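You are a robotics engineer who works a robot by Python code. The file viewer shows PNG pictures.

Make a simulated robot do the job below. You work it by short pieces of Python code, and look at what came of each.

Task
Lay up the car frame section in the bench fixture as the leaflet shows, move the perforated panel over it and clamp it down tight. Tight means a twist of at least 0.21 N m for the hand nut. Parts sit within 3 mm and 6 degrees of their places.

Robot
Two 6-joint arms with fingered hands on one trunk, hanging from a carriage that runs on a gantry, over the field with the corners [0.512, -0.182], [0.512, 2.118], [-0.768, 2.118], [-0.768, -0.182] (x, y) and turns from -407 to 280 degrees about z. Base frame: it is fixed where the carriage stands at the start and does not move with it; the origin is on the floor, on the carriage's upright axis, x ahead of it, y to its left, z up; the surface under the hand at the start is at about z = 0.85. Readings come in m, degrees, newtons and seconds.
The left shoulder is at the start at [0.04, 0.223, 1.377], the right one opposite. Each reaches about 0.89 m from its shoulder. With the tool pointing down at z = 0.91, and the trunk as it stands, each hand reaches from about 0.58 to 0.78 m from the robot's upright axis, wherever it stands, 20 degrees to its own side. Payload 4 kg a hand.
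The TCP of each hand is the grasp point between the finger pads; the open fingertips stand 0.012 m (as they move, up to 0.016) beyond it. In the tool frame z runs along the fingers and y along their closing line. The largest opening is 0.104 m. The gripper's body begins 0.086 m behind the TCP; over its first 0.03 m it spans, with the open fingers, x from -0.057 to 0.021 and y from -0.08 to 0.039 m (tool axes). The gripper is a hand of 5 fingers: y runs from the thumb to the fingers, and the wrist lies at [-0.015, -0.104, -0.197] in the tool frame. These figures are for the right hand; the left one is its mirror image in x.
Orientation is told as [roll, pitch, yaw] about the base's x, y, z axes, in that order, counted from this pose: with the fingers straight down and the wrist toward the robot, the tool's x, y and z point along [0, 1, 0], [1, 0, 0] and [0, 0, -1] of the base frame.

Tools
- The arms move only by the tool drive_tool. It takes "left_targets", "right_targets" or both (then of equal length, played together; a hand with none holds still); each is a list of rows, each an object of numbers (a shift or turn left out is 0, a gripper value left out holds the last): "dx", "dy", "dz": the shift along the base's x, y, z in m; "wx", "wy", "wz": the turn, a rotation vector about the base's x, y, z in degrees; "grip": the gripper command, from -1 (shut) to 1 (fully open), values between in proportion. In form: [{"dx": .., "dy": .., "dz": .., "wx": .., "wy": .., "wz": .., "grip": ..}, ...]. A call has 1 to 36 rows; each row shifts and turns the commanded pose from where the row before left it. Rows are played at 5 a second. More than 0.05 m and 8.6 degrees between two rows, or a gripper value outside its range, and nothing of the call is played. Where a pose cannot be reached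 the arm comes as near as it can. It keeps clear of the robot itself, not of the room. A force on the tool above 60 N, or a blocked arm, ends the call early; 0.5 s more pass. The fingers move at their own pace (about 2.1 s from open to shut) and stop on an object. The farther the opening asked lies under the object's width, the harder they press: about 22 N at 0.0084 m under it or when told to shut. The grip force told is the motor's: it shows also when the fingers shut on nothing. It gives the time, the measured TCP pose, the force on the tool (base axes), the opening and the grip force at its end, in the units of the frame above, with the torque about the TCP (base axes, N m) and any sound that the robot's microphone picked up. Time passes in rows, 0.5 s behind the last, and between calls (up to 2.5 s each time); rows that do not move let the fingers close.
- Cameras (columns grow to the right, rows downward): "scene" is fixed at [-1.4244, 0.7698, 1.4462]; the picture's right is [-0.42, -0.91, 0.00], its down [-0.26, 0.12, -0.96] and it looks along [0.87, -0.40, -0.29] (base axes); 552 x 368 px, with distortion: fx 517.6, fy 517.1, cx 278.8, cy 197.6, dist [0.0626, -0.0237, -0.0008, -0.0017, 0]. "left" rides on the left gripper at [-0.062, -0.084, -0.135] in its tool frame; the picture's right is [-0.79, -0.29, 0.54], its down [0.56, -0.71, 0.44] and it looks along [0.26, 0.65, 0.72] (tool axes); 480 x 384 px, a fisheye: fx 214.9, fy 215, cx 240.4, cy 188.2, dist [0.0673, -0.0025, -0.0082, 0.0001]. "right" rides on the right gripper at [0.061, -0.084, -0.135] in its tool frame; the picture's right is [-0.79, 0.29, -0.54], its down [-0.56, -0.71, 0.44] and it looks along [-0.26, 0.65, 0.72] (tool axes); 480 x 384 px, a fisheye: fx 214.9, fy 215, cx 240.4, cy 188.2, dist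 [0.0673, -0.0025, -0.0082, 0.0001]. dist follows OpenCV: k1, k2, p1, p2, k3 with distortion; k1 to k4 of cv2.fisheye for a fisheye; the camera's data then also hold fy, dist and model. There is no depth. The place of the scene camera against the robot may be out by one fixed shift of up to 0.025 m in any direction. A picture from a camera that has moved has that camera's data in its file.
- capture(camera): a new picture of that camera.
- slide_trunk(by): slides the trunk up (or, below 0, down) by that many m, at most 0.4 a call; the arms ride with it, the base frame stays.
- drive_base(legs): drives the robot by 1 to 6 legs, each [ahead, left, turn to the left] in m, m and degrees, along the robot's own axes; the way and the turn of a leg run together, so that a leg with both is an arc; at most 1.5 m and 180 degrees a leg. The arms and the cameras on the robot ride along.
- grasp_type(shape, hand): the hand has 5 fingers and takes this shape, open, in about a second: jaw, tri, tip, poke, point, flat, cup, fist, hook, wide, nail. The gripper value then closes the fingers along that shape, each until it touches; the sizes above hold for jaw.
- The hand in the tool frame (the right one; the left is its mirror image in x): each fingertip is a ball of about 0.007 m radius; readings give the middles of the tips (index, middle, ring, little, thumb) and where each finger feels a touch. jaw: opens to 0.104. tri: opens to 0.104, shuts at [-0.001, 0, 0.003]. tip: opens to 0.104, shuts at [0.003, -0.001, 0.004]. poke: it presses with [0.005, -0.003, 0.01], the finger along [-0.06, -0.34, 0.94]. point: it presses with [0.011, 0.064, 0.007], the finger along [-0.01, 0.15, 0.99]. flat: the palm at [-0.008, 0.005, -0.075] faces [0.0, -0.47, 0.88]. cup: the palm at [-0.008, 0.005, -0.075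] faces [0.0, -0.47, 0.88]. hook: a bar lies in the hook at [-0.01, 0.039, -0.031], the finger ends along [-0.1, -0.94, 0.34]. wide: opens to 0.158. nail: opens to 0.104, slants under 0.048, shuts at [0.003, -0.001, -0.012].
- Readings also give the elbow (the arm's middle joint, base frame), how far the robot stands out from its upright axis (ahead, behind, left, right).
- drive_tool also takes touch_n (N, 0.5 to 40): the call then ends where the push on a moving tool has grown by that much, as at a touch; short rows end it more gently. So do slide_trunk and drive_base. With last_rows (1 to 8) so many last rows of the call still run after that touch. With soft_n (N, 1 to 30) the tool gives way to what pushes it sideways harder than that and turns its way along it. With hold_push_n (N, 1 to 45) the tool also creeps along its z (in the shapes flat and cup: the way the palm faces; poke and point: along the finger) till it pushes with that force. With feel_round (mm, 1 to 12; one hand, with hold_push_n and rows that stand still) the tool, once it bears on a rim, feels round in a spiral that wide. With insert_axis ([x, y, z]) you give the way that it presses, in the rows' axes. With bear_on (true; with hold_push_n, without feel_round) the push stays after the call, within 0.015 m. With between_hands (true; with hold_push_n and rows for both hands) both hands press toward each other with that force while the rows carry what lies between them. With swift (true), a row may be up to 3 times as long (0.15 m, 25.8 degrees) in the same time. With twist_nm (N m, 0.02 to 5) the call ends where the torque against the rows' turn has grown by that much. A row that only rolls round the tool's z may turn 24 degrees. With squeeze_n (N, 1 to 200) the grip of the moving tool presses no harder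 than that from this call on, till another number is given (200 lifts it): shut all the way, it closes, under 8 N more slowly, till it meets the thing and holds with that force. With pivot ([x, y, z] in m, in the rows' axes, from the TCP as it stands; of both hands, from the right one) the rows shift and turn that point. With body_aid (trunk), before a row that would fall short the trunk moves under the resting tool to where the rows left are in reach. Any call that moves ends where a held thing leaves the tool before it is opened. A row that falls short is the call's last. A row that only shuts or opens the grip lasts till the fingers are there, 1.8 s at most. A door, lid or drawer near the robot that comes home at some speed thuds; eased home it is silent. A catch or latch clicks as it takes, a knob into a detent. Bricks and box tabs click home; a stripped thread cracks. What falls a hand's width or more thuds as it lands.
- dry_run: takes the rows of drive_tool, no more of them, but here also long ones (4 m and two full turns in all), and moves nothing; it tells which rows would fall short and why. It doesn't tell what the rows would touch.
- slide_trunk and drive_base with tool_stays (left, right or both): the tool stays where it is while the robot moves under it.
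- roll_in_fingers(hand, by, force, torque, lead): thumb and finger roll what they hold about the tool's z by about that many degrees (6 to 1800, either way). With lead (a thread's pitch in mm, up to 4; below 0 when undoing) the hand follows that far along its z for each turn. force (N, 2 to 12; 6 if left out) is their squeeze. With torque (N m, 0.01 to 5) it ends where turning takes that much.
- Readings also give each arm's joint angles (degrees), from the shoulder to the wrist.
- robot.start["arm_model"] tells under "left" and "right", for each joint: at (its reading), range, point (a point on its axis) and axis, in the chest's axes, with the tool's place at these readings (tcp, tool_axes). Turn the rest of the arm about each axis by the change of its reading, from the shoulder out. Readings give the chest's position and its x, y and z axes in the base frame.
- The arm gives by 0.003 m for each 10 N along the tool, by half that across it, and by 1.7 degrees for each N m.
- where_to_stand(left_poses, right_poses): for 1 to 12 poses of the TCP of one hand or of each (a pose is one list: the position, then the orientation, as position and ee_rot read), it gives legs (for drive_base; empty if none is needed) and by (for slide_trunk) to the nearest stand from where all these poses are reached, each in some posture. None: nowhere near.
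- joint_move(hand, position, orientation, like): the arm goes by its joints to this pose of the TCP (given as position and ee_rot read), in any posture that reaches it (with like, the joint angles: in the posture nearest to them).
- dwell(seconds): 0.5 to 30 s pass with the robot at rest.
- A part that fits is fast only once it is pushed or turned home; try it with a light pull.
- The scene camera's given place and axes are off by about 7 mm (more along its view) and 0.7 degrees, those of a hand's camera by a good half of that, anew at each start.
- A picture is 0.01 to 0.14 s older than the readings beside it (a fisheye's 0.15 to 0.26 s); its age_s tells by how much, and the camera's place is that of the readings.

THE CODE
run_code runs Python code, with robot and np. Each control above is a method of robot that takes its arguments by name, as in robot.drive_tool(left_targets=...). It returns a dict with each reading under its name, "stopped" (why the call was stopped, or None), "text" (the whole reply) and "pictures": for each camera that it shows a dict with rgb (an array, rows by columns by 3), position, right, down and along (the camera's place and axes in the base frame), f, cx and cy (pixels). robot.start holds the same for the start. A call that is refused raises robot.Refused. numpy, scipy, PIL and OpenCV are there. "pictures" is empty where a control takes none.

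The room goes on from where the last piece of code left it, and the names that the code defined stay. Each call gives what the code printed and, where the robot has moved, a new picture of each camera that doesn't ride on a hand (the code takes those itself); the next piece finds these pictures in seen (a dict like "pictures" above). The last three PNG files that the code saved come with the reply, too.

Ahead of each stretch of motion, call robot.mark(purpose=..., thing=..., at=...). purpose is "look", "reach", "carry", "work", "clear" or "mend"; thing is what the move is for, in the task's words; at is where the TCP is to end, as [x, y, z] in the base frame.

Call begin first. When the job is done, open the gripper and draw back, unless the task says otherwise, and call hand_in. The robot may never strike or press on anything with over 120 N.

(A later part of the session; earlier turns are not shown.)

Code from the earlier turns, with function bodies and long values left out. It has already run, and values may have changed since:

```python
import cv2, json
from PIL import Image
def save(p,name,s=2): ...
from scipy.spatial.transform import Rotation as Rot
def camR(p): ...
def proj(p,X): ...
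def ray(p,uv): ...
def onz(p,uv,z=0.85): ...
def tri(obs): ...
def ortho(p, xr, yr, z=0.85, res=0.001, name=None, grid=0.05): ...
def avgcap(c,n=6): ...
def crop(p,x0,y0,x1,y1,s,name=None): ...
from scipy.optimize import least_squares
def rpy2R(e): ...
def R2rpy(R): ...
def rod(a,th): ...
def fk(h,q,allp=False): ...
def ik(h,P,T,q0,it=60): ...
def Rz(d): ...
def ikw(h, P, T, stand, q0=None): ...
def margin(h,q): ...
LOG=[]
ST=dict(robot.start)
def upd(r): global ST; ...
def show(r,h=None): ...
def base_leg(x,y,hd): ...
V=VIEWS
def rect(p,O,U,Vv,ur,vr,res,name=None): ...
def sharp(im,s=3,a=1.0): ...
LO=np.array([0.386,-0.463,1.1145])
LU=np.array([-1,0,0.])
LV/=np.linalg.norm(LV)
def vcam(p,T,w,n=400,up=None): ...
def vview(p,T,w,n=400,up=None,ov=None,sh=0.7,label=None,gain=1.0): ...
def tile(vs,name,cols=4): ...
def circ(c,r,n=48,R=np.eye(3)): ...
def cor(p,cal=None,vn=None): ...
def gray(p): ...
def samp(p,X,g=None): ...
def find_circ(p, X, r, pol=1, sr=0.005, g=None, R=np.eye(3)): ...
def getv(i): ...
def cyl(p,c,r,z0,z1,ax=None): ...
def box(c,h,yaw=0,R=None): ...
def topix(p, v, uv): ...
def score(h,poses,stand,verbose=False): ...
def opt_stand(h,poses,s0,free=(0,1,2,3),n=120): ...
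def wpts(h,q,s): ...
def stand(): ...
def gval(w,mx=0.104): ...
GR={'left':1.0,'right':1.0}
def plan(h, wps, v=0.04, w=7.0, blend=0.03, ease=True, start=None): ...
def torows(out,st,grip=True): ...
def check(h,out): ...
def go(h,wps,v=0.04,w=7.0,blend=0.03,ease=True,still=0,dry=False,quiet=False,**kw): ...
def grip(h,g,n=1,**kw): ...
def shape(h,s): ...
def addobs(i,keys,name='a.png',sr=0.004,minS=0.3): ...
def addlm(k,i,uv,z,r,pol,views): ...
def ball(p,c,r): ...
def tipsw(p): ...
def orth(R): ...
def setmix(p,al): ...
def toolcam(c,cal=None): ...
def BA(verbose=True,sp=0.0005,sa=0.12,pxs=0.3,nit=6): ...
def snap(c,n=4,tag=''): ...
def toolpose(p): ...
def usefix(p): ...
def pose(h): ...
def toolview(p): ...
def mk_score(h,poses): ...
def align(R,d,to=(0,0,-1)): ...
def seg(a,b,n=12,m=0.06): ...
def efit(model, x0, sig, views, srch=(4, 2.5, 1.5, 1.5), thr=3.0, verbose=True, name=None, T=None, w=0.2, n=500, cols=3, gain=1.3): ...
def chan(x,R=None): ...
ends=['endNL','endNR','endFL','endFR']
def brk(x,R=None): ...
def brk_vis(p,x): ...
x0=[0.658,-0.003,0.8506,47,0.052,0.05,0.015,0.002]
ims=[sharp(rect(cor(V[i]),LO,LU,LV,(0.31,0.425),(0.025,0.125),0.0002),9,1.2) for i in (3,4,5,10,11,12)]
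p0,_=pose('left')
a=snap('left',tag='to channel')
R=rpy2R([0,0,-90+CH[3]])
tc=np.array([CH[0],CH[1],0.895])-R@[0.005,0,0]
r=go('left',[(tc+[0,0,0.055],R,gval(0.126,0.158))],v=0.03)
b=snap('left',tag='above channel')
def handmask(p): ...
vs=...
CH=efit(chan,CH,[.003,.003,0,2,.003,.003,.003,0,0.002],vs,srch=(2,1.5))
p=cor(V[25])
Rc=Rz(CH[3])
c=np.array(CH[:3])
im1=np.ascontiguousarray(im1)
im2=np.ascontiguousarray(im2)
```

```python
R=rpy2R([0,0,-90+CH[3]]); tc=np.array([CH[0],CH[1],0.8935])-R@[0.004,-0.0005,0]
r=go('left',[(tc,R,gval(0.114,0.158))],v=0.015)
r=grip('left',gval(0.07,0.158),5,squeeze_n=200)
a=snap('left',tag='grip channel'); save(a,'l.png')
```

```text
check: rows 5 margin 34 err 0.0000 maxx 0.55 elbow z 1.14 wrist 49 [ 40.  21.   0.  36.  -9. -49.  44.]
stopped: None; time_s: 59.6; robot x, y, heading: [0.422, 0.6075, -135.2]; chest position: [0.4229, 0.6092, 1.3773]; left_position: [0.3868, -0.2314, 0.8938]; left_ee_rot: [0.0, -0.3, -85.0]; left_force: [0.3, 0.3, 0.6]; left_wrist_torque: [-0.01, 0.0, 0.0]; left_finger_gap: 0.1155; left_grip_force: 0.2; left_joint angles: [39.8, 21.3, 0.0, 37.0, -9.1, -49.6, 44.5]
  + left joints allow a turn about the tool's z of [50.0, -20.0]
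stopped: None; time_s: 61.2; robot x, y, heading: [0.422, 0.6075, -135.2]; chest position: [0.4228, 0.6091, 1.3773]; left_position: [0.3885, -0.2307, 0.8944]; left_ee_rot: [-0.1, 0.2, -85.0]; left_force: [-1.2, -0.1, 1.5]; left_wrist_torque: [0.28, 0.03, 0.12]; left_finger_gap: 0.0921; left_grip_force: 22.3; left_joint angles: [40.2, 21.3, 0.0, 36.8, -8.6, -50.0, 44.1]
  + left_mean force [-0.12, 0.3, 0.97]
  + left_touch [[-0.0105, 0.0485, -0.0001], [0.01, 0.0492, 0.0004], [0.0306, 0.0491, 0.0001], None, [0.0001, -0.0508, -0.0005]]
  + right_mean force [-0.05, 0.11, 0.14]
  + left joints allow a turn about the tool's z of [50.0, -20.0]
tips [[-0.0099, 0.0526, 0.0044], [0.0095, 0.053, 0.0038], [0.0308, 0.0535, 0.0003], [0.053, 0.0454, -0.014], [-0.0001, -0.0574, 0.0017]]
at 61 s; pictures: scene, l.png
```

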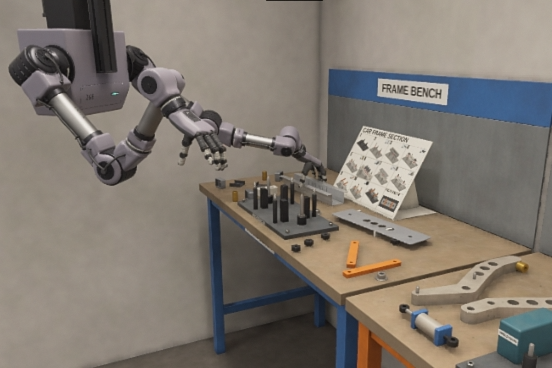

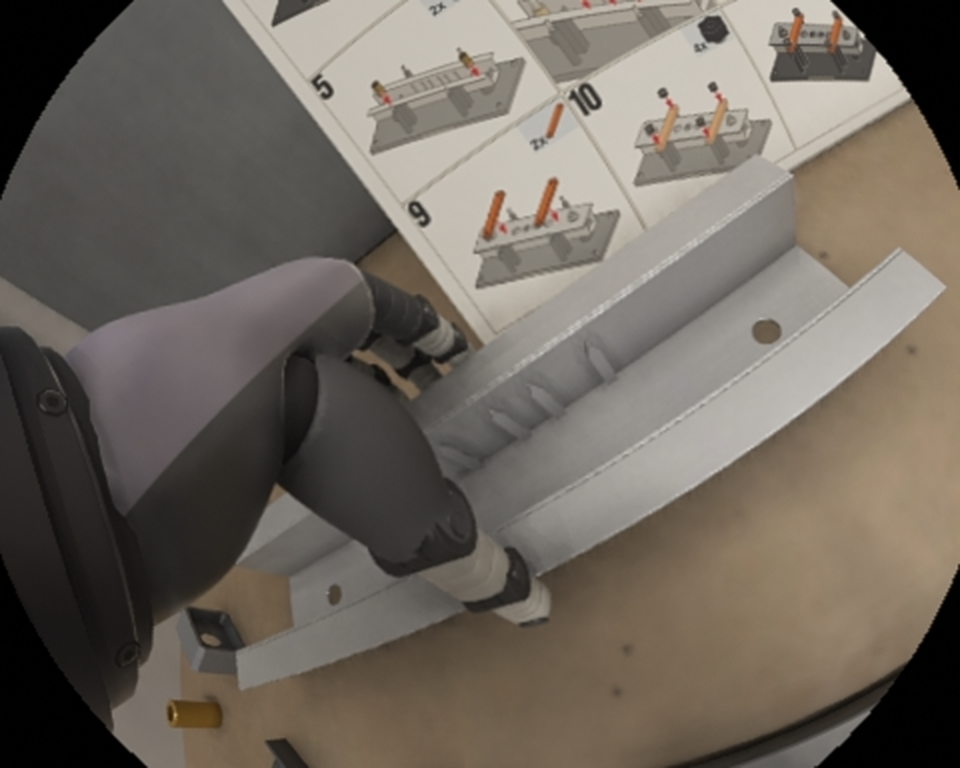

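```python
robot.mark(purpose='carry',thing='hat channel',at=[0.169,0.003,0.943])
p0,_=pose('left')
r=go('left',[(p0+[0,0,0.03],None,None)],v=0.01,still=2)
b=snap('left',tag='channel lifted'); save(b,'l.png')
# channel in the tool frame: x = cx,cy,cz, rotvec(deg)
RT0=np.array([[1,0,0],[0,-1,0],[0,0,-1.]])
def chanT(x): return chan([x[0],x[1],x[2],0]+list(CH[4:9]),Rot.from_rotvec(np.radians(x[3:6])).as_matrix()@RT0)
def toolview(p):
    q=toolcam(p['cam']); q['rgb']=p['rgb']; q['id']=p['id']; q['mask']=handmask(p); return q
names=['outbN','outF','holeR','holeL','floorR','floorL','endNL','endNR','endFR']
CT0=efit(chanT,[0.002,-0.0005,0.0435,0,0,0],[.003,.003,.003,2,2,2],[(toolview(a),names)],srch=(5,3,2,1.5),name='a.png',w=0.5,n=700)
CT=efit(chanT,CT0,[.003,.003,.003,2,2,2],[(toolview(b),names)],srch=(6,4,2,1.5),name='b.png',w=0.5,n=700)
```

```text
check: rows 5 margin 36 err 0.0000 maxx 0.55 elbow z 1.15 wrist 51 [ 38.  22.   0.  46.  -6. -57.  42.]
stopped: stopped in row 5 (left hand): the held thing left the tool; the commanded pose is now the measured one; time_s: 62.5; robot x, y, heading: [0.422, 0.6075, -135.2]; chest position: [0.4229, 0.6091, 1.3773]; left_position: [0.3851, -0.232, 0.9134]; left_ee_rot: [0.0, -0.2, -85.0]; left_force: [-0.5, -1.7, -1.4]; left_wrist_torque: [0.01, 0.0, -0.04]; left_finger_gap: 0.0629; left_grip_force: 0.0; left_joint angles: [38.8, 21.9, 0.0, 42.4, -7.7, -54.1, 43.3]
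  + left_touch [[-0.009, 0.0347, 0.0015], [0.0099, 0.0352, 0.0016], [0.0287, 0.0351, 0.0013], None, None]
  + left joints allow a turn about the tool's z of [50.0, -30.0]
  + stopped in row 5 (left hand) the held thing left the tool; the commanded pose is now the measured one
fit [ 0.0036 -0.001   0.0441 -0.3386  0.0763 -0.0716] n 94 med px 0.20
fit [ 0.0057  0.0067  0.0507 -5.5096 -0.637   0.179 ] n 52 med px 0.27
at 63 s; pictures: scene, l.png, a.png, b.png
```

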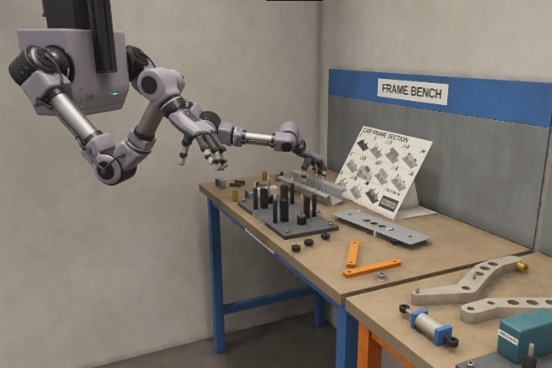

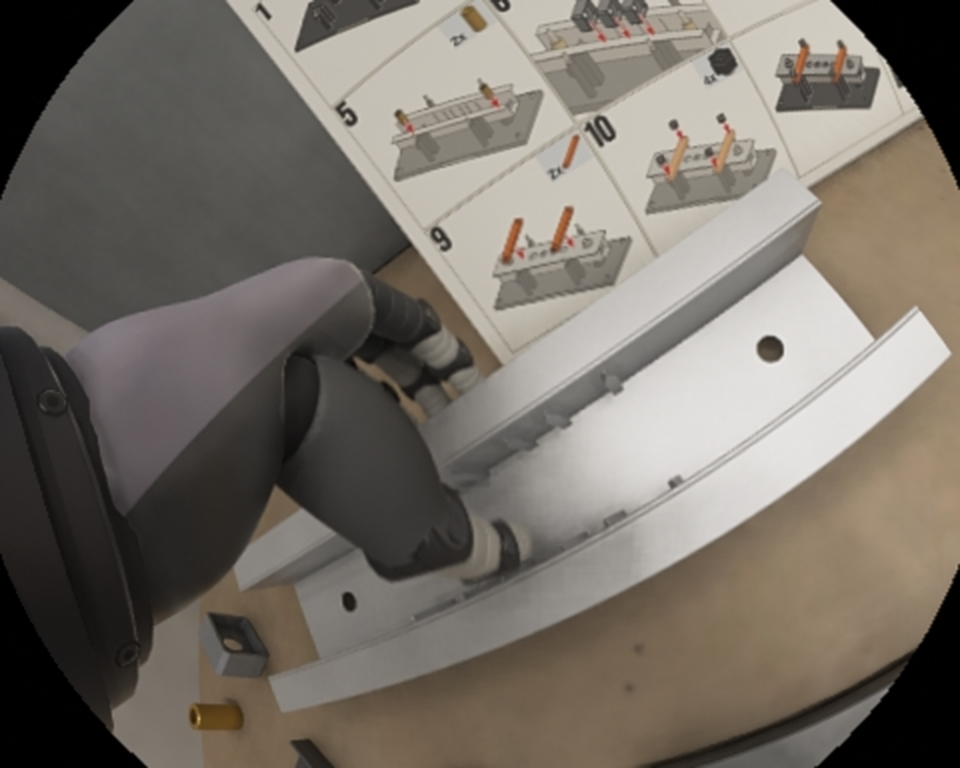

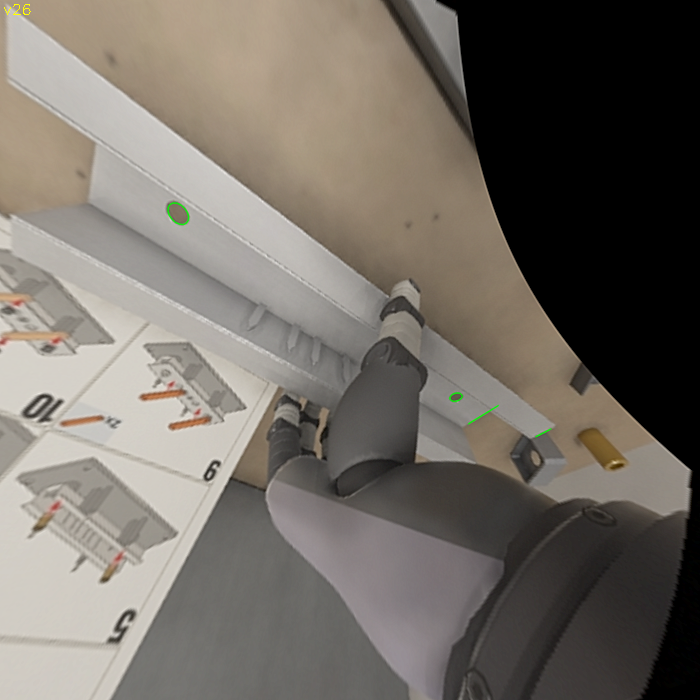

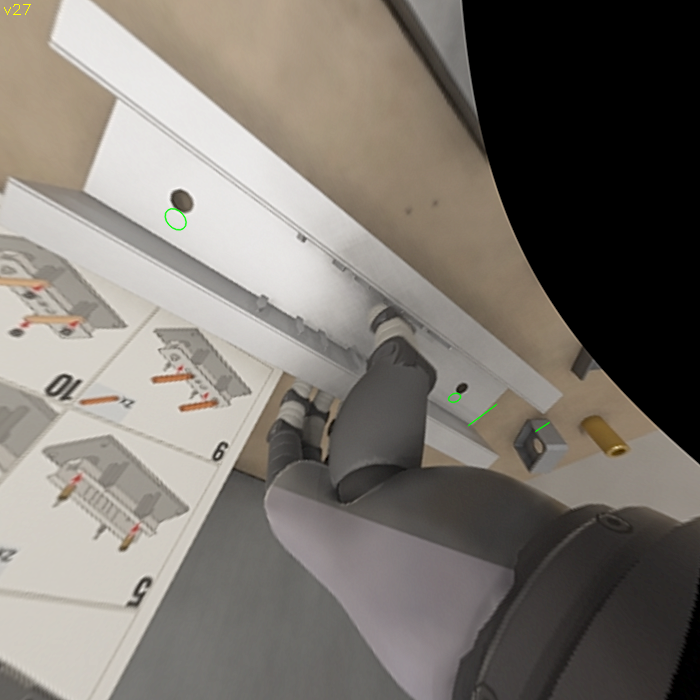

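```python
addobs(27,['sp3','sp4','slvA'],None); addobs(26,['sp3','sp4','sp6','slvA'],None); BA(False); usefix(V[27])
def chanW(x): return chan([x[0],x[1],x[2],0]+list(CH[4:9]),Rz(x[3])@Rot.from_euler('xy',[x[4],x[5]],degrees=True).as_matrix())
p=cor(b)
# corner picks (2x picture)
def corners(x):
    R=Rz(x[3])@Rot.from_euler('xy',[x[4],x[5]],degrees=True).as_matrix(); c=np.array(x[:3])
    return c+np.array([[-.18,.05,.0465],[.18,.05,.0465],[-.18,-.05,.0465],[-.135,0,.002],[.135,0,.002]])@R.T
pk=np.array([(950,352),(283,711),(781,169),(770,349),(349,601)])/2-0.25
f=least_squares(lambda x:(proj(p,corners(x))-pk).ravel(),[0.39,-0.22,0.86,5,-15,0]); print(f.x,f.fun.round(1))
x=efit(chanW,f.x,[.003]*3+[2]*3,[(p,names)],srch=(3,2,1.5))
print(np.array(ST['left_fingertips']),tipsw(b))
R=Rz(x[3])@Rot.from_euler('xy',[x[4],x[5]],degrees=True).as_matrix(); print(x[:3]+np.array([[0,.05,.0465],[0,.0275,.0465],[0,-.05,.0465],[0,.03,0]])@R.T)
```

```text
left [ 2.49  1.42 -0.96  0.33  0.34 -0.05] sd [0.46 0.48 0.75 0.07 0.07 0.06]
right [ 1.82  1.52  3.33 -0.05 -0.01 -0.1 ] sd [0.95 0.89 1.24 0.14 0.17 0.1 ]
v 26 [-0.46 -0.24  0.01 -0.01 -0.    0.03] n 4 rms 0.07 []
v 27 [ 0.37 -0.48  0.22 -0.02 -0.07  0.01] n 3 rms 0.12 []
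bossL [0.3058 0.0029 0.8955] [0.4 0.4 1. ] 5
bossR [0.0362 0.0029 0.8954] [0.5 0.6 1. ] 4
sp1 [0.5687 0.0209 0.8511] [0.6 0.5 0.9] 6
true pose [ 0.3856 -0.2319  0.9139] [  0.0659  -0.2601 -84.9976] read [0.3851, -0.232, 0.9134] [0.0, -0.2, -85.0]
[  0.3893  -0.2287   0.857    5.1284 -15.7236  -0.0587] [-0.1  0.1 -0.5  0.2  0.3 -0.3 -0.4  0.1  0.7 -0.1]
fit [  0.3891  -0.2279   0.8589   5.1186 -16.8291  -0.1129] n 114 med px 0.11
[[-0.009   0.0416  0.0031]
 [ 0.0099  0.0406  0.0042]
 [ 0.0296  0.0397  0.    ]
 [ 0.051   0.0402 -0.0129]
 [ 0.0003 -0.0389  0.0028]] [[ 0.3801 -0.2747  0.9107]
 [ 0.3989 -0.2721  0.9096]
 [ 0.4184 -0.2694  0.9138]
 [ 0.4398 -0.268   0.9267]
 [ 0.3824 -0.1937  0.9107]]
[[ 0.3836 -0.1669  0.8889]
 [ 0.3855 -0.1883  0.8955]
 [ 0.3921 -0.2622  0.9179]
 [ 0.3866 -0.1993  0.8502]]
at 63 s; pictures: none, as the robot has not moved
```

```python
robot.mark(purpose='mend',thing='hat channel',at=[0.3856,-0.231,0.894])
g=lambda w:gval(w,0.158); ey=Rz(5)@np.array([0,1.,0])
def row(d,gr=None):
    r=dict(dx=float(d[0]),dy=float(d[1]),dz=float(d[2]))
    if gr is not None: r['grip']=gr
    return r
rows=[row(ey*0.004,g(0.076)),row(ey*0.004,g(0.084)),row(ey*0.004,g(0.092))]+[row(ey*-0.002+[0,0,-0.0035],g(0.092+0.004*(i+1))) for i in range(6)]+[dict(dx=0)]
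r=upd(robot.drive_tool(left_targets=rows)); GR['left']=g(0.116); show(r,'left'); print(r['left_fingertips'])
a=snap('left',tag='channel down'); save(a,'l.png')
ims=[]
for i,xx in((0,0.0),(26,0.0),(25,0.0)):
    q=toolview(V[i]); im=np.ascontiguousarray(rect(q,[xx,0,0],[0,1,0],[0,0,1],(-0.1,0.1),(-0.09,0.03),0.0003))
    for t in V[i]['tips'][[1,4]]: cv2.circle(im,(int((t[1]+0.1)/0.0003),int((t[2]+0.09)/0.0003)),23,(255,0,0),1)
    ims.append(im)
S1=avgcap('scene',10); S1['cam']='scene'; S1['id']='S'
v=vview(S1,ST['right_position']+np.array([0,0,0.04]),0.25,667,gain=1.3); ims.append(v['rgb'][100:500,:ims[0].shape[1]])
tile(ims,'a.png',2)
```

```text
stopped: None; time_s: 65.2; robot x, y, heading: [0.422, 0.6075, -135.2]; chest position: [0.4228, 0.6092, 1.3773]; left_position: [0.386, -0.231, 0.8934]; left_ee_rot: [0.0, -0.3, -85.0]; left_force: [-0.2, -0.5, 0.3]; left_wrist_torque: [0.01, 0.03, 0.0]; left_finger_gap: 0.1143; left_grip_force: 0.0; left_joint angles: [39.9, 21.2, 0.0, 36.7, -9.3, -49.3, 44.6]
  + left joints allow a turn about the tool's z of [50.0, -20.0]
[[-0.0121, 0.0639, 0.0], [0.0099, 0.0645, 0.0005], [0.032, 0.0655, -0.0035], [0.0554, 0.058, -0.0202], [0.0006, -0.0647, -0.0013]]
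at 65 s; pictures: scene, l.png, a.png
```

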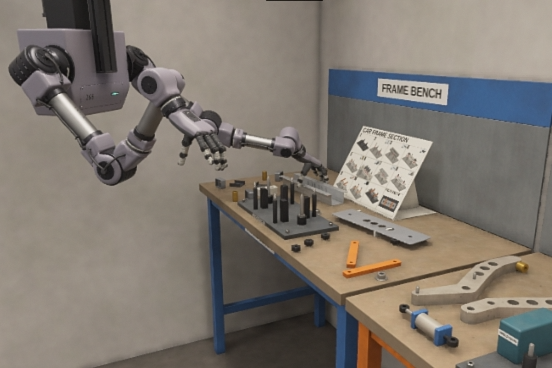

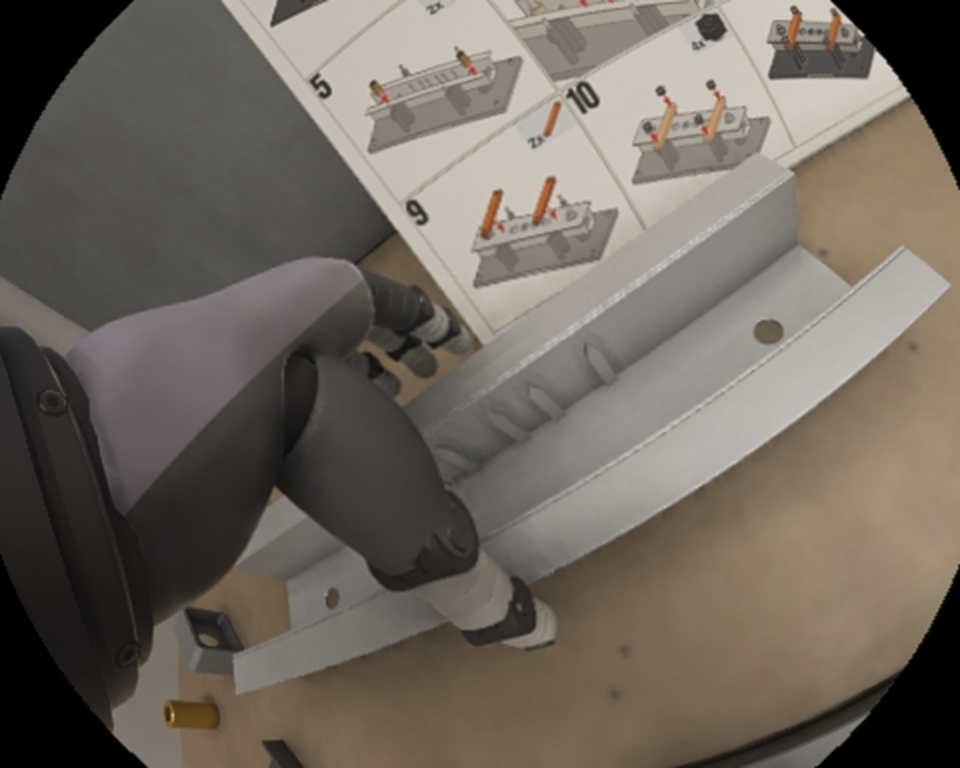

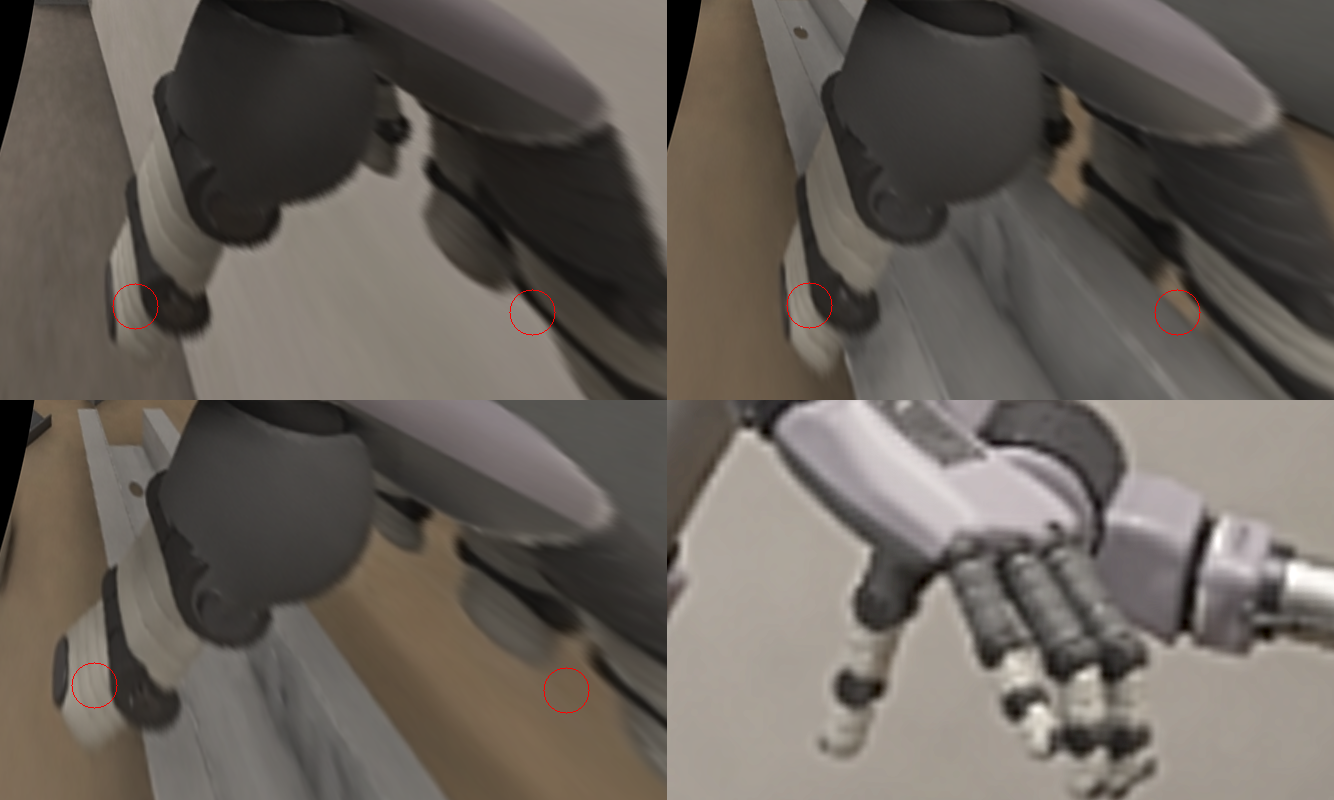

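```python
addobs(a['id'],['sp3','sp4','sp6','slvA'],None); BA(False); usefix(a)
xw=efit(chanW,[CH[0],CH[1],0.851,CH[3],0,0],[.003,.003,0.001,2,0.3,0.3],[(cor(a),names)],srch=(5,3,2,1.5))
def Rx(d): return Rot.from_euler('x',d,degrees=True).as_matrix()
TH=13
Rg=Rz(xw[3])@Rx(-TH)@rpy2R([0,0,-90]); print(Rg[:,2])
fc=np.array([xw[0],xw[1],xw[2]+0.0453]); tg=fc-Rg@[0.004,0.003,-0.0172]; print(tg)
robot.mark(purpose='mend',thing='hat channel',at=[float(v) for v in tg])
p0,R0_=pose('left')
r=go('left',[(p0+[0,0.0,0],None,g(0.134)),(tg,Rg,g(0.134))],v=0.01,w=3,blend=0,touch_n=6); print(r['left_fingertips'],r.get('left_touch'))
a=snap('left',tag='channel regrip'); save(a,'l.png')
```

```text
left [ 2.54  1.48 -1.06  0.36  0.34 -0.05] sd [0.46 0.47 0.74 0.07 0.07 0.05]
right [ 1.82  1.53  3.18 -0.06  0.   -0.09] sd [0.95 0.89 1.23 0.14 0.16 0.1 ]
v 27 [ 0.31 -0.58  0.21 -0.02 -0.07  0.01] n 3 rms 0.12 []
v 28 [ 0.37  0.57 -0.07  0.02 -0.03 -0.  ] n 4 rms 0.07 []
bossL [0.3058 0.0029 0.8955] [0.4 0.4 1. ] 5
bossR [0.0362 0.0029 0.8955] [0.5 0.6 1. ] 4
sp1 [0.5686 0.0209 0.8511] [0.6 0.5 0.9] 6
true pose [ 0.3857 -0.2309  0.8927] [  0.0755  -0.2783 -84.9796] read [0.386, -0.231, 0.8934] [0.0, -0.3, -85.0]
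fit [ 0.3895 -0.2275  0.8507  5.2408 -0.1239 -0.0078] n 108 med px 0.20
[ 0.0205 -0.224  -0.9744]
[ 0.3856 -0.2288  0.8785]
check: rows 6 margin 35 err 0.0000 maxx 0.55 elbow z 1.12 wrist 39 [ 31.  19.   0.  41. -28. -39.  62.]
stopped: None; time_s: 66.8; robot x, y, heading: [0.422, 0.6075, -135.2]; chest position: [0.4228, 0.6091, 1.3773]; left_position: [0.387, -0.2286, 0.8792]; left_ee_rot: [0.1, -12.8, -84.9]; left_force: [-0.5, 0.3, -0.6]; left_wrist_torque: [-0.02, -0.03, -0.02]; left_finger_gap: 0.1344; left_grip_force: 0.1; left_joint angles: [31.5, 19.2, 0.0, 41.2, -26.9, -39.6, 61.0]
  + left joints allow a turn about the tool's z of [70.0, -30.0]
[[-0.0134, 0.0724, -0.0063], [0.0099, 0.0745, -0.0065], [0.0324, 0.0742, -0.0098], [0.0566, 0.0672, -0.0275], [0.0003, -0.0759, -0.0062]] None
at 67 s; pictures: scene, l.png
```

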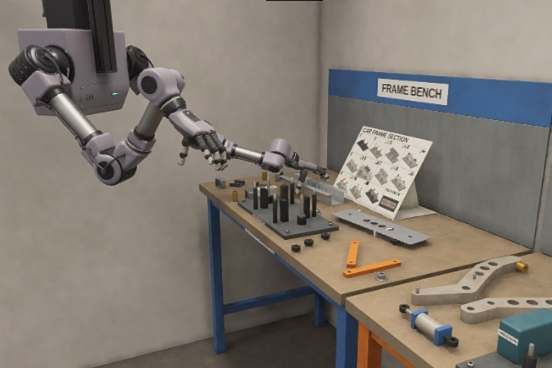

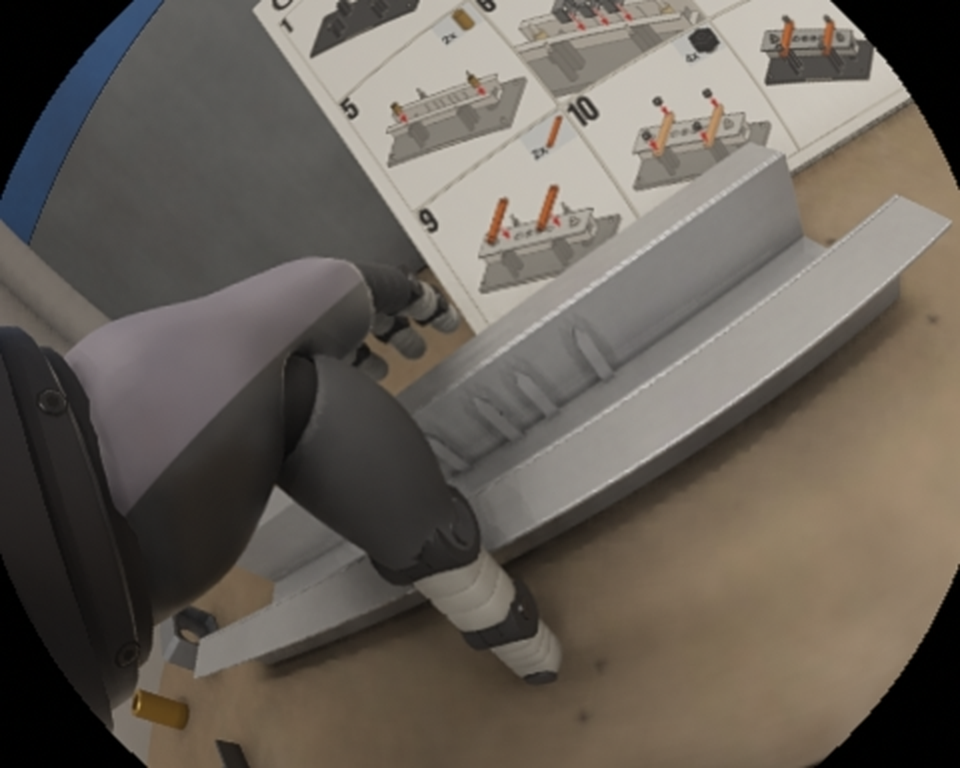

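```python
r=grip('left',g(0.075),5)
a=snap('left',tag='channel regrip'); save(a,'l.png')
names2=['outbN','outF','endNL','endNR','endFR','inN']
tp,tR=toolpose(a); Rch=Rz(xw[3]); x0=np.r_[tR.T@(xw[:3]-tp),np.degrees(Rot.from_matrix(tR.T@Rch@RT0.T).as_rotvec())]; print(x0)
CT0=efit(chanT,x0,[.003,.003,.003,2,2,2],[(toolview(a),names2[:-1])],srch=(4,3,2,1.5))
```

```text
stopped: None; time_s: 68.6; robot x, y, heading: [0.422, 0.6075, -135.2]; chest position: [0.4228, 0.6094, 1.3773]; left_position: [0.3858, -0.2288, 0.8782]; left_ee_rot: [-0.2, -13.2, -85.1]; left_force: [-0.8, 3.6, 2.4]; left_wrist_torque: [-0.26, 0.1, -0.04]; left_finger_gap: 0.0954; left_grip_force: 22.0; left_joint angles: [31.0, 19.3, 0.0, 41.7, -27.1, -39.3, 61.3]
  + left_mean force [-0.13, 1.21, 0.92]
  + left_touch [[-0.0114, 0.0537, -0.0041], [0.0106, 0.0538, -0.003], [0.0312, 0.0525, -0.0052], None, [-0.0022, -0.0438, -0.0265]]
  + right_mean force [-0.08, -0.12, 0.06]
  + left joints allow a turn about the tool's z of [70.0, -30.0]
tips [[-0.0107, 0.0595, 0.0017], [0.01, 0.0537, 0.0047], [0.031, 0.0572, 0.0007], [0.0531, 0.0462, -0.0135], [0.0002, -0.0547, 0.0025]]
[ 0.0042 -0.0068  0.0269 13.1407  0.1196 -0.2804]
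fit [ 0.0034 -0.005   0.0284 12.9374  0.4286 -0.8024] n 51 med px 0.09
at 69 s; pictures: scene, l.png
```

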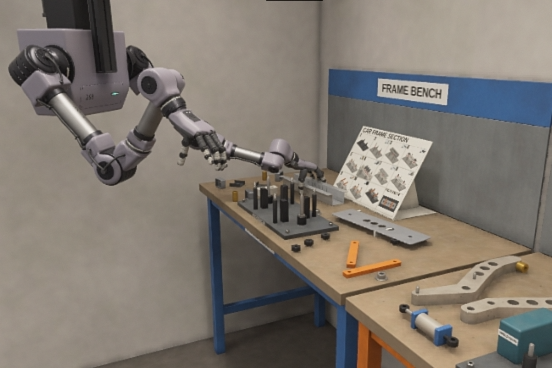

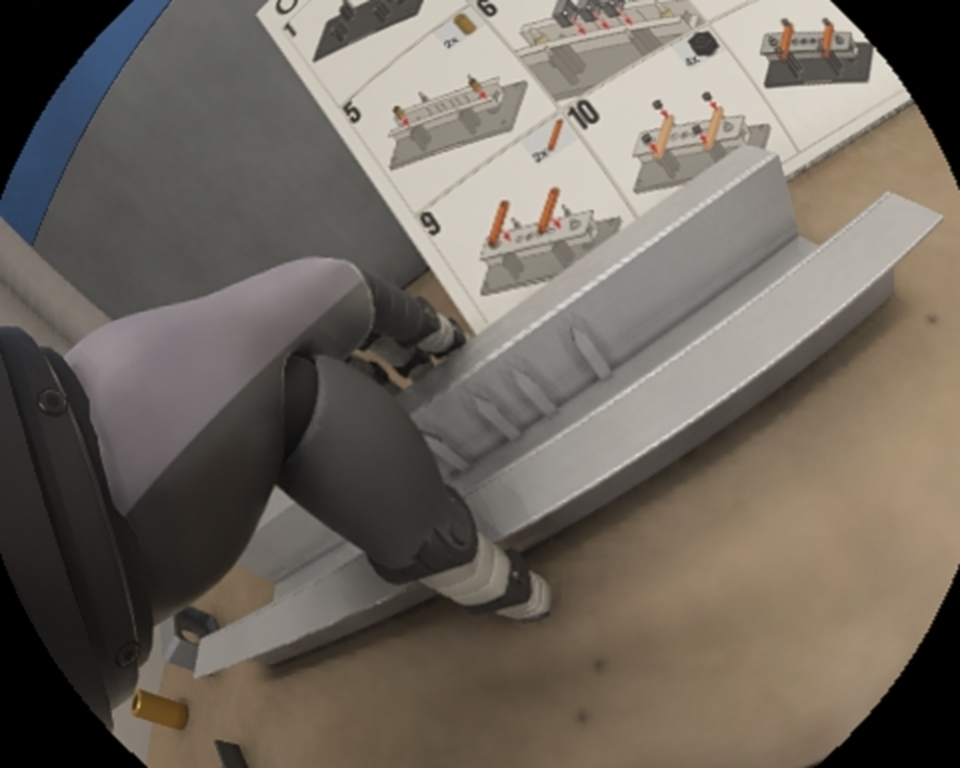

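```python
robot.mark(purpose='carry',thing='hat channel',at=[0.167,0.002,0.927])
r=upd(robot.drive_tool(left_targets=[dict(dz=0.003)]+[dict(dz=0.005)]*3+[dict(dx=0)]*3)); show(r,'left'); print(r['left_fingertips'])
b=snap('left',tag='channel lifted'); save(b,'l.png')
CT=efit(chanT,CT0,[.003,.003,.003,2,2,2],[(toolview(b),names2[:-1])],srch=(6,4,2,1.5))
```

```text
stopped: stopped in row 7 (left hand): the held thing left the tool; the commanded pose is now the measured one; time_s: 70.4; robot x, y, heading: [0.422, 0.6074, -135.2]; chest position: [0.4229, 0.6092, 1.3773]; left_position: [0.3863, -0.2289, 0.8972]; left_ee_rot: [-0.1, -13.2, -85.0]; left_force: [-0.4, 0.0, 0.0]; left_wrist_torque: [-0.02, 0.0, 0.0]; left_finger_gap: 0.0931; left_grip_force: 0.2; left_joint angles: [30.0, 19.8, 0.0, 46.9, -24.3, -43.3, 58.4]
  + left_mean force [-0.37, 2.92, 0.05]
  + left_touch [None, [0.0143, 0.0452, 0.0117], None, None, None]
  + right_mean force [-0.44, -0.36, -0.12]
  + left joints allow a turn about the tool's z of [80.0, -40.0]
  + stopped in row 7 (left hand) the held thing left the tool; the commanded pose is now the measured one
[[-0.01, 0.0449, 0.0039], [0.0102, 0.0423, 0.0038], [0.0299, 0.0437, 0.0007], [0.0521, 0.0441, -0.0134], [-0.0004, -0.0534, 0.0024]]
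fit [ 0.0089 -0.0036  0.0288 11.8549 -0.792  -0.4835] n 28 med px 0.48
at 70 s; pictures: scene, l.png
```

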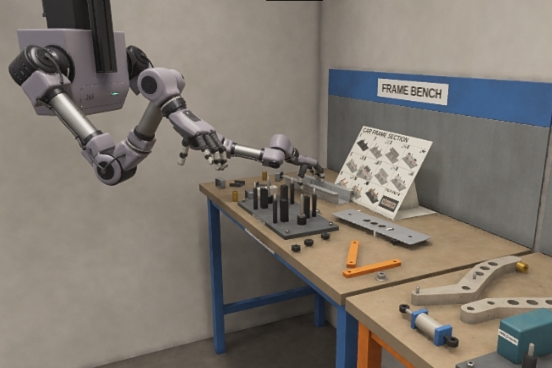

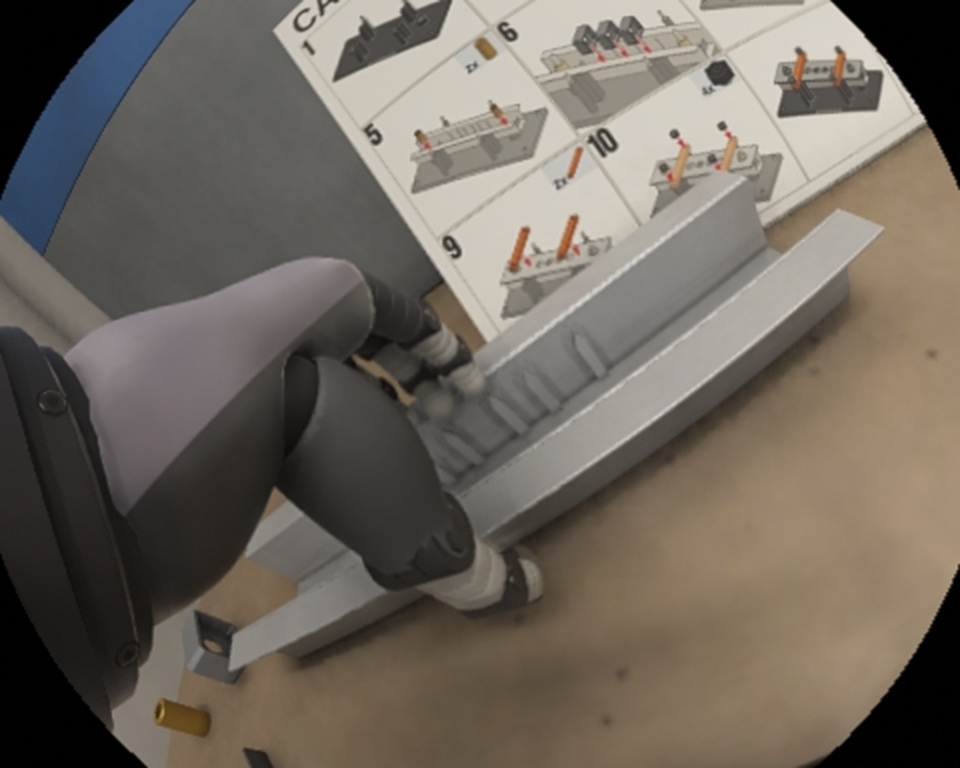

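```python
addobs(b['id'],['sp3','sp4','sp6','slvA'],None); BA(False); usefix(b); p=cor(b)
def corners(x):
    R=Rz(x[3])@Rot.from_euler('xy',[x[4],x[5]],degrees=True).as_matrix(); c=np.array(x[:3])
    return c+np.array([[-.18,.05,.0465],[.18,.05,.0465],[-.18,-.05,.0465],[-.18,.0275,.0465],[-.18,-.0275,.0465],[-.18,-.0275,.002]])@R.T
pk=np.array([(884,230),(230,668),(725,172),(838,209),(750,179),(768,248)])/2-0.25
f=least_squares(lambda x:(proj(p,corners(x))-pk).ravel(),[0.39,-0.23,0.851,5,0,0]); print(f.x,f.fun.round(1))
xw=efit(chanW,f.x,[.003]*3+[2]*3,[(p,names2[:-1])],srch=(3,2,1.5)); print(tipsw(b))
print(LOG[-1]['text'])
```

```text
left [ 2.6   1.45 -0.71  0.33  0.34 -0.06] sd [0.46 0.46 0.69 0.07 0.06 0.05]
right [ 1.84  1.53  3.55 -0.06 -0.01 -0.1 ] sd [0.95 0.89 1.2  0.14 0.16 0.1 ]
v 28 [ 0.44  0.63 -0.13  0.02 -0.03 -0.02] n 4 rms 0.08 []
v 31 [-0.3  -0.43  0.29 -0.01  0.    0.09] n 4 rms 0.16 []
bossL [0.3059 0.0028 0.8951] [0.4 0.4 1. ] 5
bossR [0.0362 0.0027 0.8951] [0.5 0.6 1. ] 4
sp1 [0.5688 0.0208 0.8507] [0.6 0.5 0.9] 6
true pose [ 0.3858 -0.2299  0.8972] [  0.0065 -13.1367 -84.8386] read [0.3863, -0.2289, 0.8972] [-0.1, -13.2, -85.0]
[ 0.3861 -0.2531  0.8473 10.0052 -1.0677 -2.1808] [-0.1 -0.8  0.1 -0.2 -1.4 -0.2  0.9  0.7  0.7  0.5 -0.2 -0. ]
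fit [ 0.392  -0.2487  0.8496  8.6718  0.1879 -0.0791] n 63 med px 0.11
[[ 0.38   -0.2746  0.904 ]
 [ 0.3999 -0.2703  0.9034]
 [ 0.4196 -0.2692  0.9067]
 [ 0.4415 -0.2644  0.9205]
 [ 0.381  -0.1781  0.883 ]]
time_s: 70.4
left_position: [0.3863, -0.2289, 0.8972]
left_ee_rot: [-0.1, -13.2, -85.0]
left_force: [-0.4, 0.0, 0.0]
left_mean force: [-0.37, 2.92, 0.05]
left_wrist_torque: [-0.02, 0.0, 0.0]
left_finger_gap: 0.0931
left_grip_force: 0.2
left_shape: wide
left_fingertips: [[-0.01, 0.0449, 0.0039], [0.0102, 0.0423, 0.0038], [0.0299, 0.0437, 0.0007], [0.0521, 0.0441, -0.0134], [-0.0004, -0.0534, 0.0024]]
left_touch: [-, [0.0143, 0.0452, 0.0117], -, -, -]
left_joint angles: [30.0, 19.8, 0.0, 46.9, -24.3, -43.3, 58.4]
left_elbow: [0.5002, 0.2073, 1.1113]
right_position: [-0.1591, 0.3939, 1.1521]
right_ee_rot: [-0.1, 0.0, -135.0]
right_force: [0.3, 1.0, 0.0]
right_mean force: [-0.44, -0.36, -0.12]
right_wrist_torque: [-0.01, 0.04, 0.01]
right_finger_gap: 0.1038
right_grip_force: 0.0
right_shape: jaw
right_fingertips: [[0.0106, 0.0578, 0.0022], [-0.01, 0.0593, 0.0042], [-0.0315, 0.0587, -0.0005], [-0.0546, 0.0548, -0.0175], [0.0004, -0.0587, 0.0021]]
right_joint angles: [34.8, -2.5, 0.0, 110.9, -2.7, -108.7, -0.9]
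right_elbow: [0.088, 0.5717, 1.1125]
left joints allow a turn about the tool's z of: [80.0, -40.0]
trunk travel left (down, up): [-0.55, 0.25]
robot x, y, heading: [0.422, 0.6074, -135.2]
stands out: [0.665, 0.094, 0.642, 0.322]
chest position: [0.4229, 0.6092, 1.3773]
chest axes: [[-0.7076, -0.7066, -0.0001], [0.7066, -0.7076, 0.0], [0.0, -0.0001, 1.0]]
stopped in row 7 (left hand): the held thing left the tool; the commanded pose is now the measured one
at 70 s; pictures: none, as the robot has not moved
```

```python
TH=7
Rg=Rz(xw[3])@Rx(-TH)@rpy2R([0,0,-90])
fc=np.array([xw[0],xw[1],0.8507+0.0453]); tg=fc-Rg@[0.004,0.0065,-0.0245]; print(tg)
robot.mark(purpose='mend',thing='hat channel',at=[float(v) for v in tg])
p0,R0_=pose('left')
r=go('left',[(p0+[0,0,0.008],None,g(0.11)),(tg+[0,0,0.036],Rg,g(0.126))],v=0.008,w=3,blend=0,still=1); print(r['left_fingertips'],r.get('left_touch'))
a=snap('left',tag='channel regrip'); addobs(a['id'],['sp3','sp4','sp6','slvA'],None); BA(False); usefix(a)
xw=efit(chanW,[xw[0],xw[1],0.8507,xw[3],0,0],[.003,.003,0.0005,2,0.2,0.2],[(cor(a),names2[:-1]+['holeR'])],srch=(4,3,2,1.5))
save(a,'l.png')
```

```text
[ 0.3875 -0.2459  0.8709]
check: rows 5 margin 35 err 0.0000 maxx 0.55 elbow z 1.11 wrist 44 [ 39.  20.   0.  37. -19. -46.  55.]
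stopped: None; time_s: 72.2; robot x, y, heading: [0.422, 0.6075, -135.2]; chest position: [0.4229, 0.6092, 1.3773]; left_position: [0.3885, -0.2452, 0.9056]; left_ee_rot: [0.2, -7.0, -81.4]; left_force: [-0.7, 0.6, -0.7]; left_wrist_torque: [-0.01, -0.02, -0.04]; left_finger_gap: 0.1286; left_grip_force: 0.1; left_joint angles: [38.7, 20.5, 0.0, 37.5, -19.1, -46.8, 54.4]
  + left joints allow a turn about the tool's z of [60.0, -20.0]
[[-0.012, 0.0679, -0.0029], [0.01, 0.0692, -0.0031], [0.0318, 0.0697, -0.006], [0.0562, 0.0646, -0.0244], [0.0006, -0.0701, -0.0028]] None
sp6 out
left [ 2.63  1.44 -0.68  0.33  0.32 -0.06] sd [0.46 0.46 0.69 0.07 0.06 0.05]
right [ 1.85  1.55  3.6  -0.05 -0.01 -0.1 ] sd [0.95 0.89 1.2  0.14 0.16 0.1 ]
v 31 [-0.22 -0.42  0.28 -0.01  0.01  0.09] n 4 rms 0.15 []
v 32 [-0.48 -0.03  0.07  0.01 -0.05  0.03] n 3 rms 0.12 []
bossL [0.3059 0.0028 0.8951] [0.4 0.4 1. ] 5
bossR [0.0362 0.0027 0.8951] [0.5 0.6 1. ] 4
sp1 [0.5689 0.0209 0.8507] [0.5 0.5 0.9] 6
true pose [ 0.3878 -0.2454  0.906 ] [  0.2912  -6.9404 -81.3667] read [0.3885, -0.2452, 0.9056] [0.2, -7.0, -81.4]
fit [ 0.3923 -0.2485  0.8494  8.6934 -0.0508 -0.1263] n 81 med px 0.10
at 72 s; pictures: scene, l.png
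```

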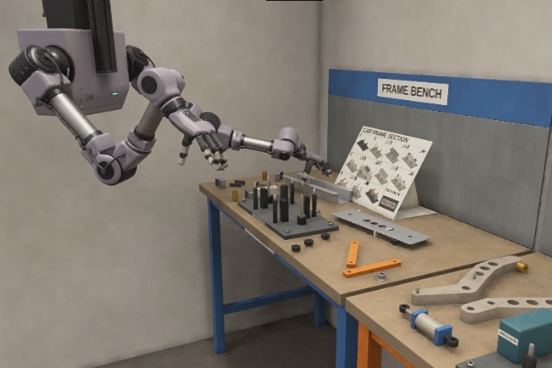

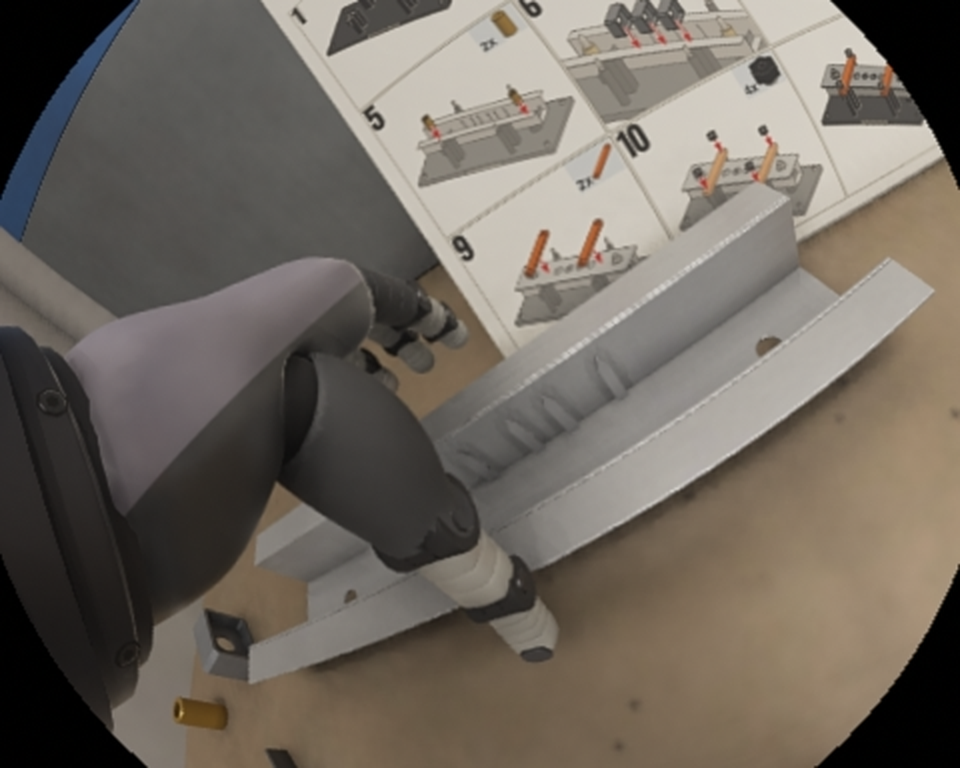

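```python
r=go('left',[(tg,Rg,None)],v=0.005,w=3,blend=0,ease=False,touch_n=4); print(r['left_fingertips'],r.get('left_touch'))
if r['stopped'] is None:
    r=grip('left',-1,4)
a=snap('left',tag='channel regrip'); save(a,'l.png')
tp,tR=toolpose(a); Rch=Rz(xw[3]); x0=np.r_[tR.T@(xw[:3]-tp),np.degrees(Rot.from_matrix(tR.T@Rch@RT0.T).as_rotvec())]; print(x0)
CT0=efit(chanT,x0,[.003,.003,.003,2,2,2],[(toolview(a),names2[:-1])],srch=(6,4,3,2,1.5))
```

```text
check: rows 8 margin 17 err 0.0000 maxx 0.55 elbow z 1.15 wrist 35 [ 45.  19.   0.  19. -28. -35.  63.]
stopped: None; time_s: 74.2; robot x, y, heading: [0.422, 0.6075, -135.2]; chest position: [0.4229, 0.6091, 1.3773]; left_position: [0.388, -0.2461, 0.8712]; left_ee_rot: [-0.3, -7.0, -81.3]; left_force: [-0.2, 0.7, -0.5]; left_wrist_torque: [0.02, -0.01, -0.02]; left_finger_gap: 0.1261; left_grip_force: 0.0; left_joint angles: [43.6, 19.5, 0.0, 21.2, -26.1, -35.8, 61.4]
  + left joints allow a turn about the tool's z of [40.0, 0.0]
[[-0.0121, 0.0687, -0.0044], [0.01, 0.0692, -0.0031], [0.0317, 0.0701, -0.0062], [0.0568, 0.064, -0.0246], [0.0002, -0.0709, -0.0043]] None
stopped: None; time_s: 76.2; robot x, y, heading: [0.422, 0.6075, -135.2]; chest position: [0.4215, 0.6091, 1.3777]; left_position: [0.3871, -0.2496, 0.8752]; left_ee_rot: [-0.4, -7.5, -81.3]; left_force: [0.7, 0.4, 7.2]; left_wrist_torque: [-0.17, 0.05, 0.09]; left_finger_gap: 0.1016; left_grip_force: 21.8; left_joint angles: [43.7, 19.6, 0.0, 21.4, -26.3, -35.7, 61.6]
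  + left_mean force [0.48, -3.26, 3.22]
  + left_touch [[-0.0111, 0.0495, -0.0129], [0.0105, 0.0494, -0.0125], None, None, [-0.001, -0.0506, -0.0271]]
  + right_mean force [0.0, 0.12, 0.02]
  + left joints allow a turn about the tool's z of [40.0, 0.0]
tips [[-0.011, 0.061, 0.0014], [0.0104, 0.0447, 0.0035], [0.032, 0.0543, 0.0003], [0.0548, 0.0552, -0.0181], [0.0001, -0.0602, 0.0003]]
[ 0.0054 -0.0045  0.0257  7.4748  0.357   0.0308]
fit [ 0.0043 -0.0055  0.0246  7.5428  0.3176  0.1193] n 47 med px 0.12
at 76 s; pictures: scene, l.png
```

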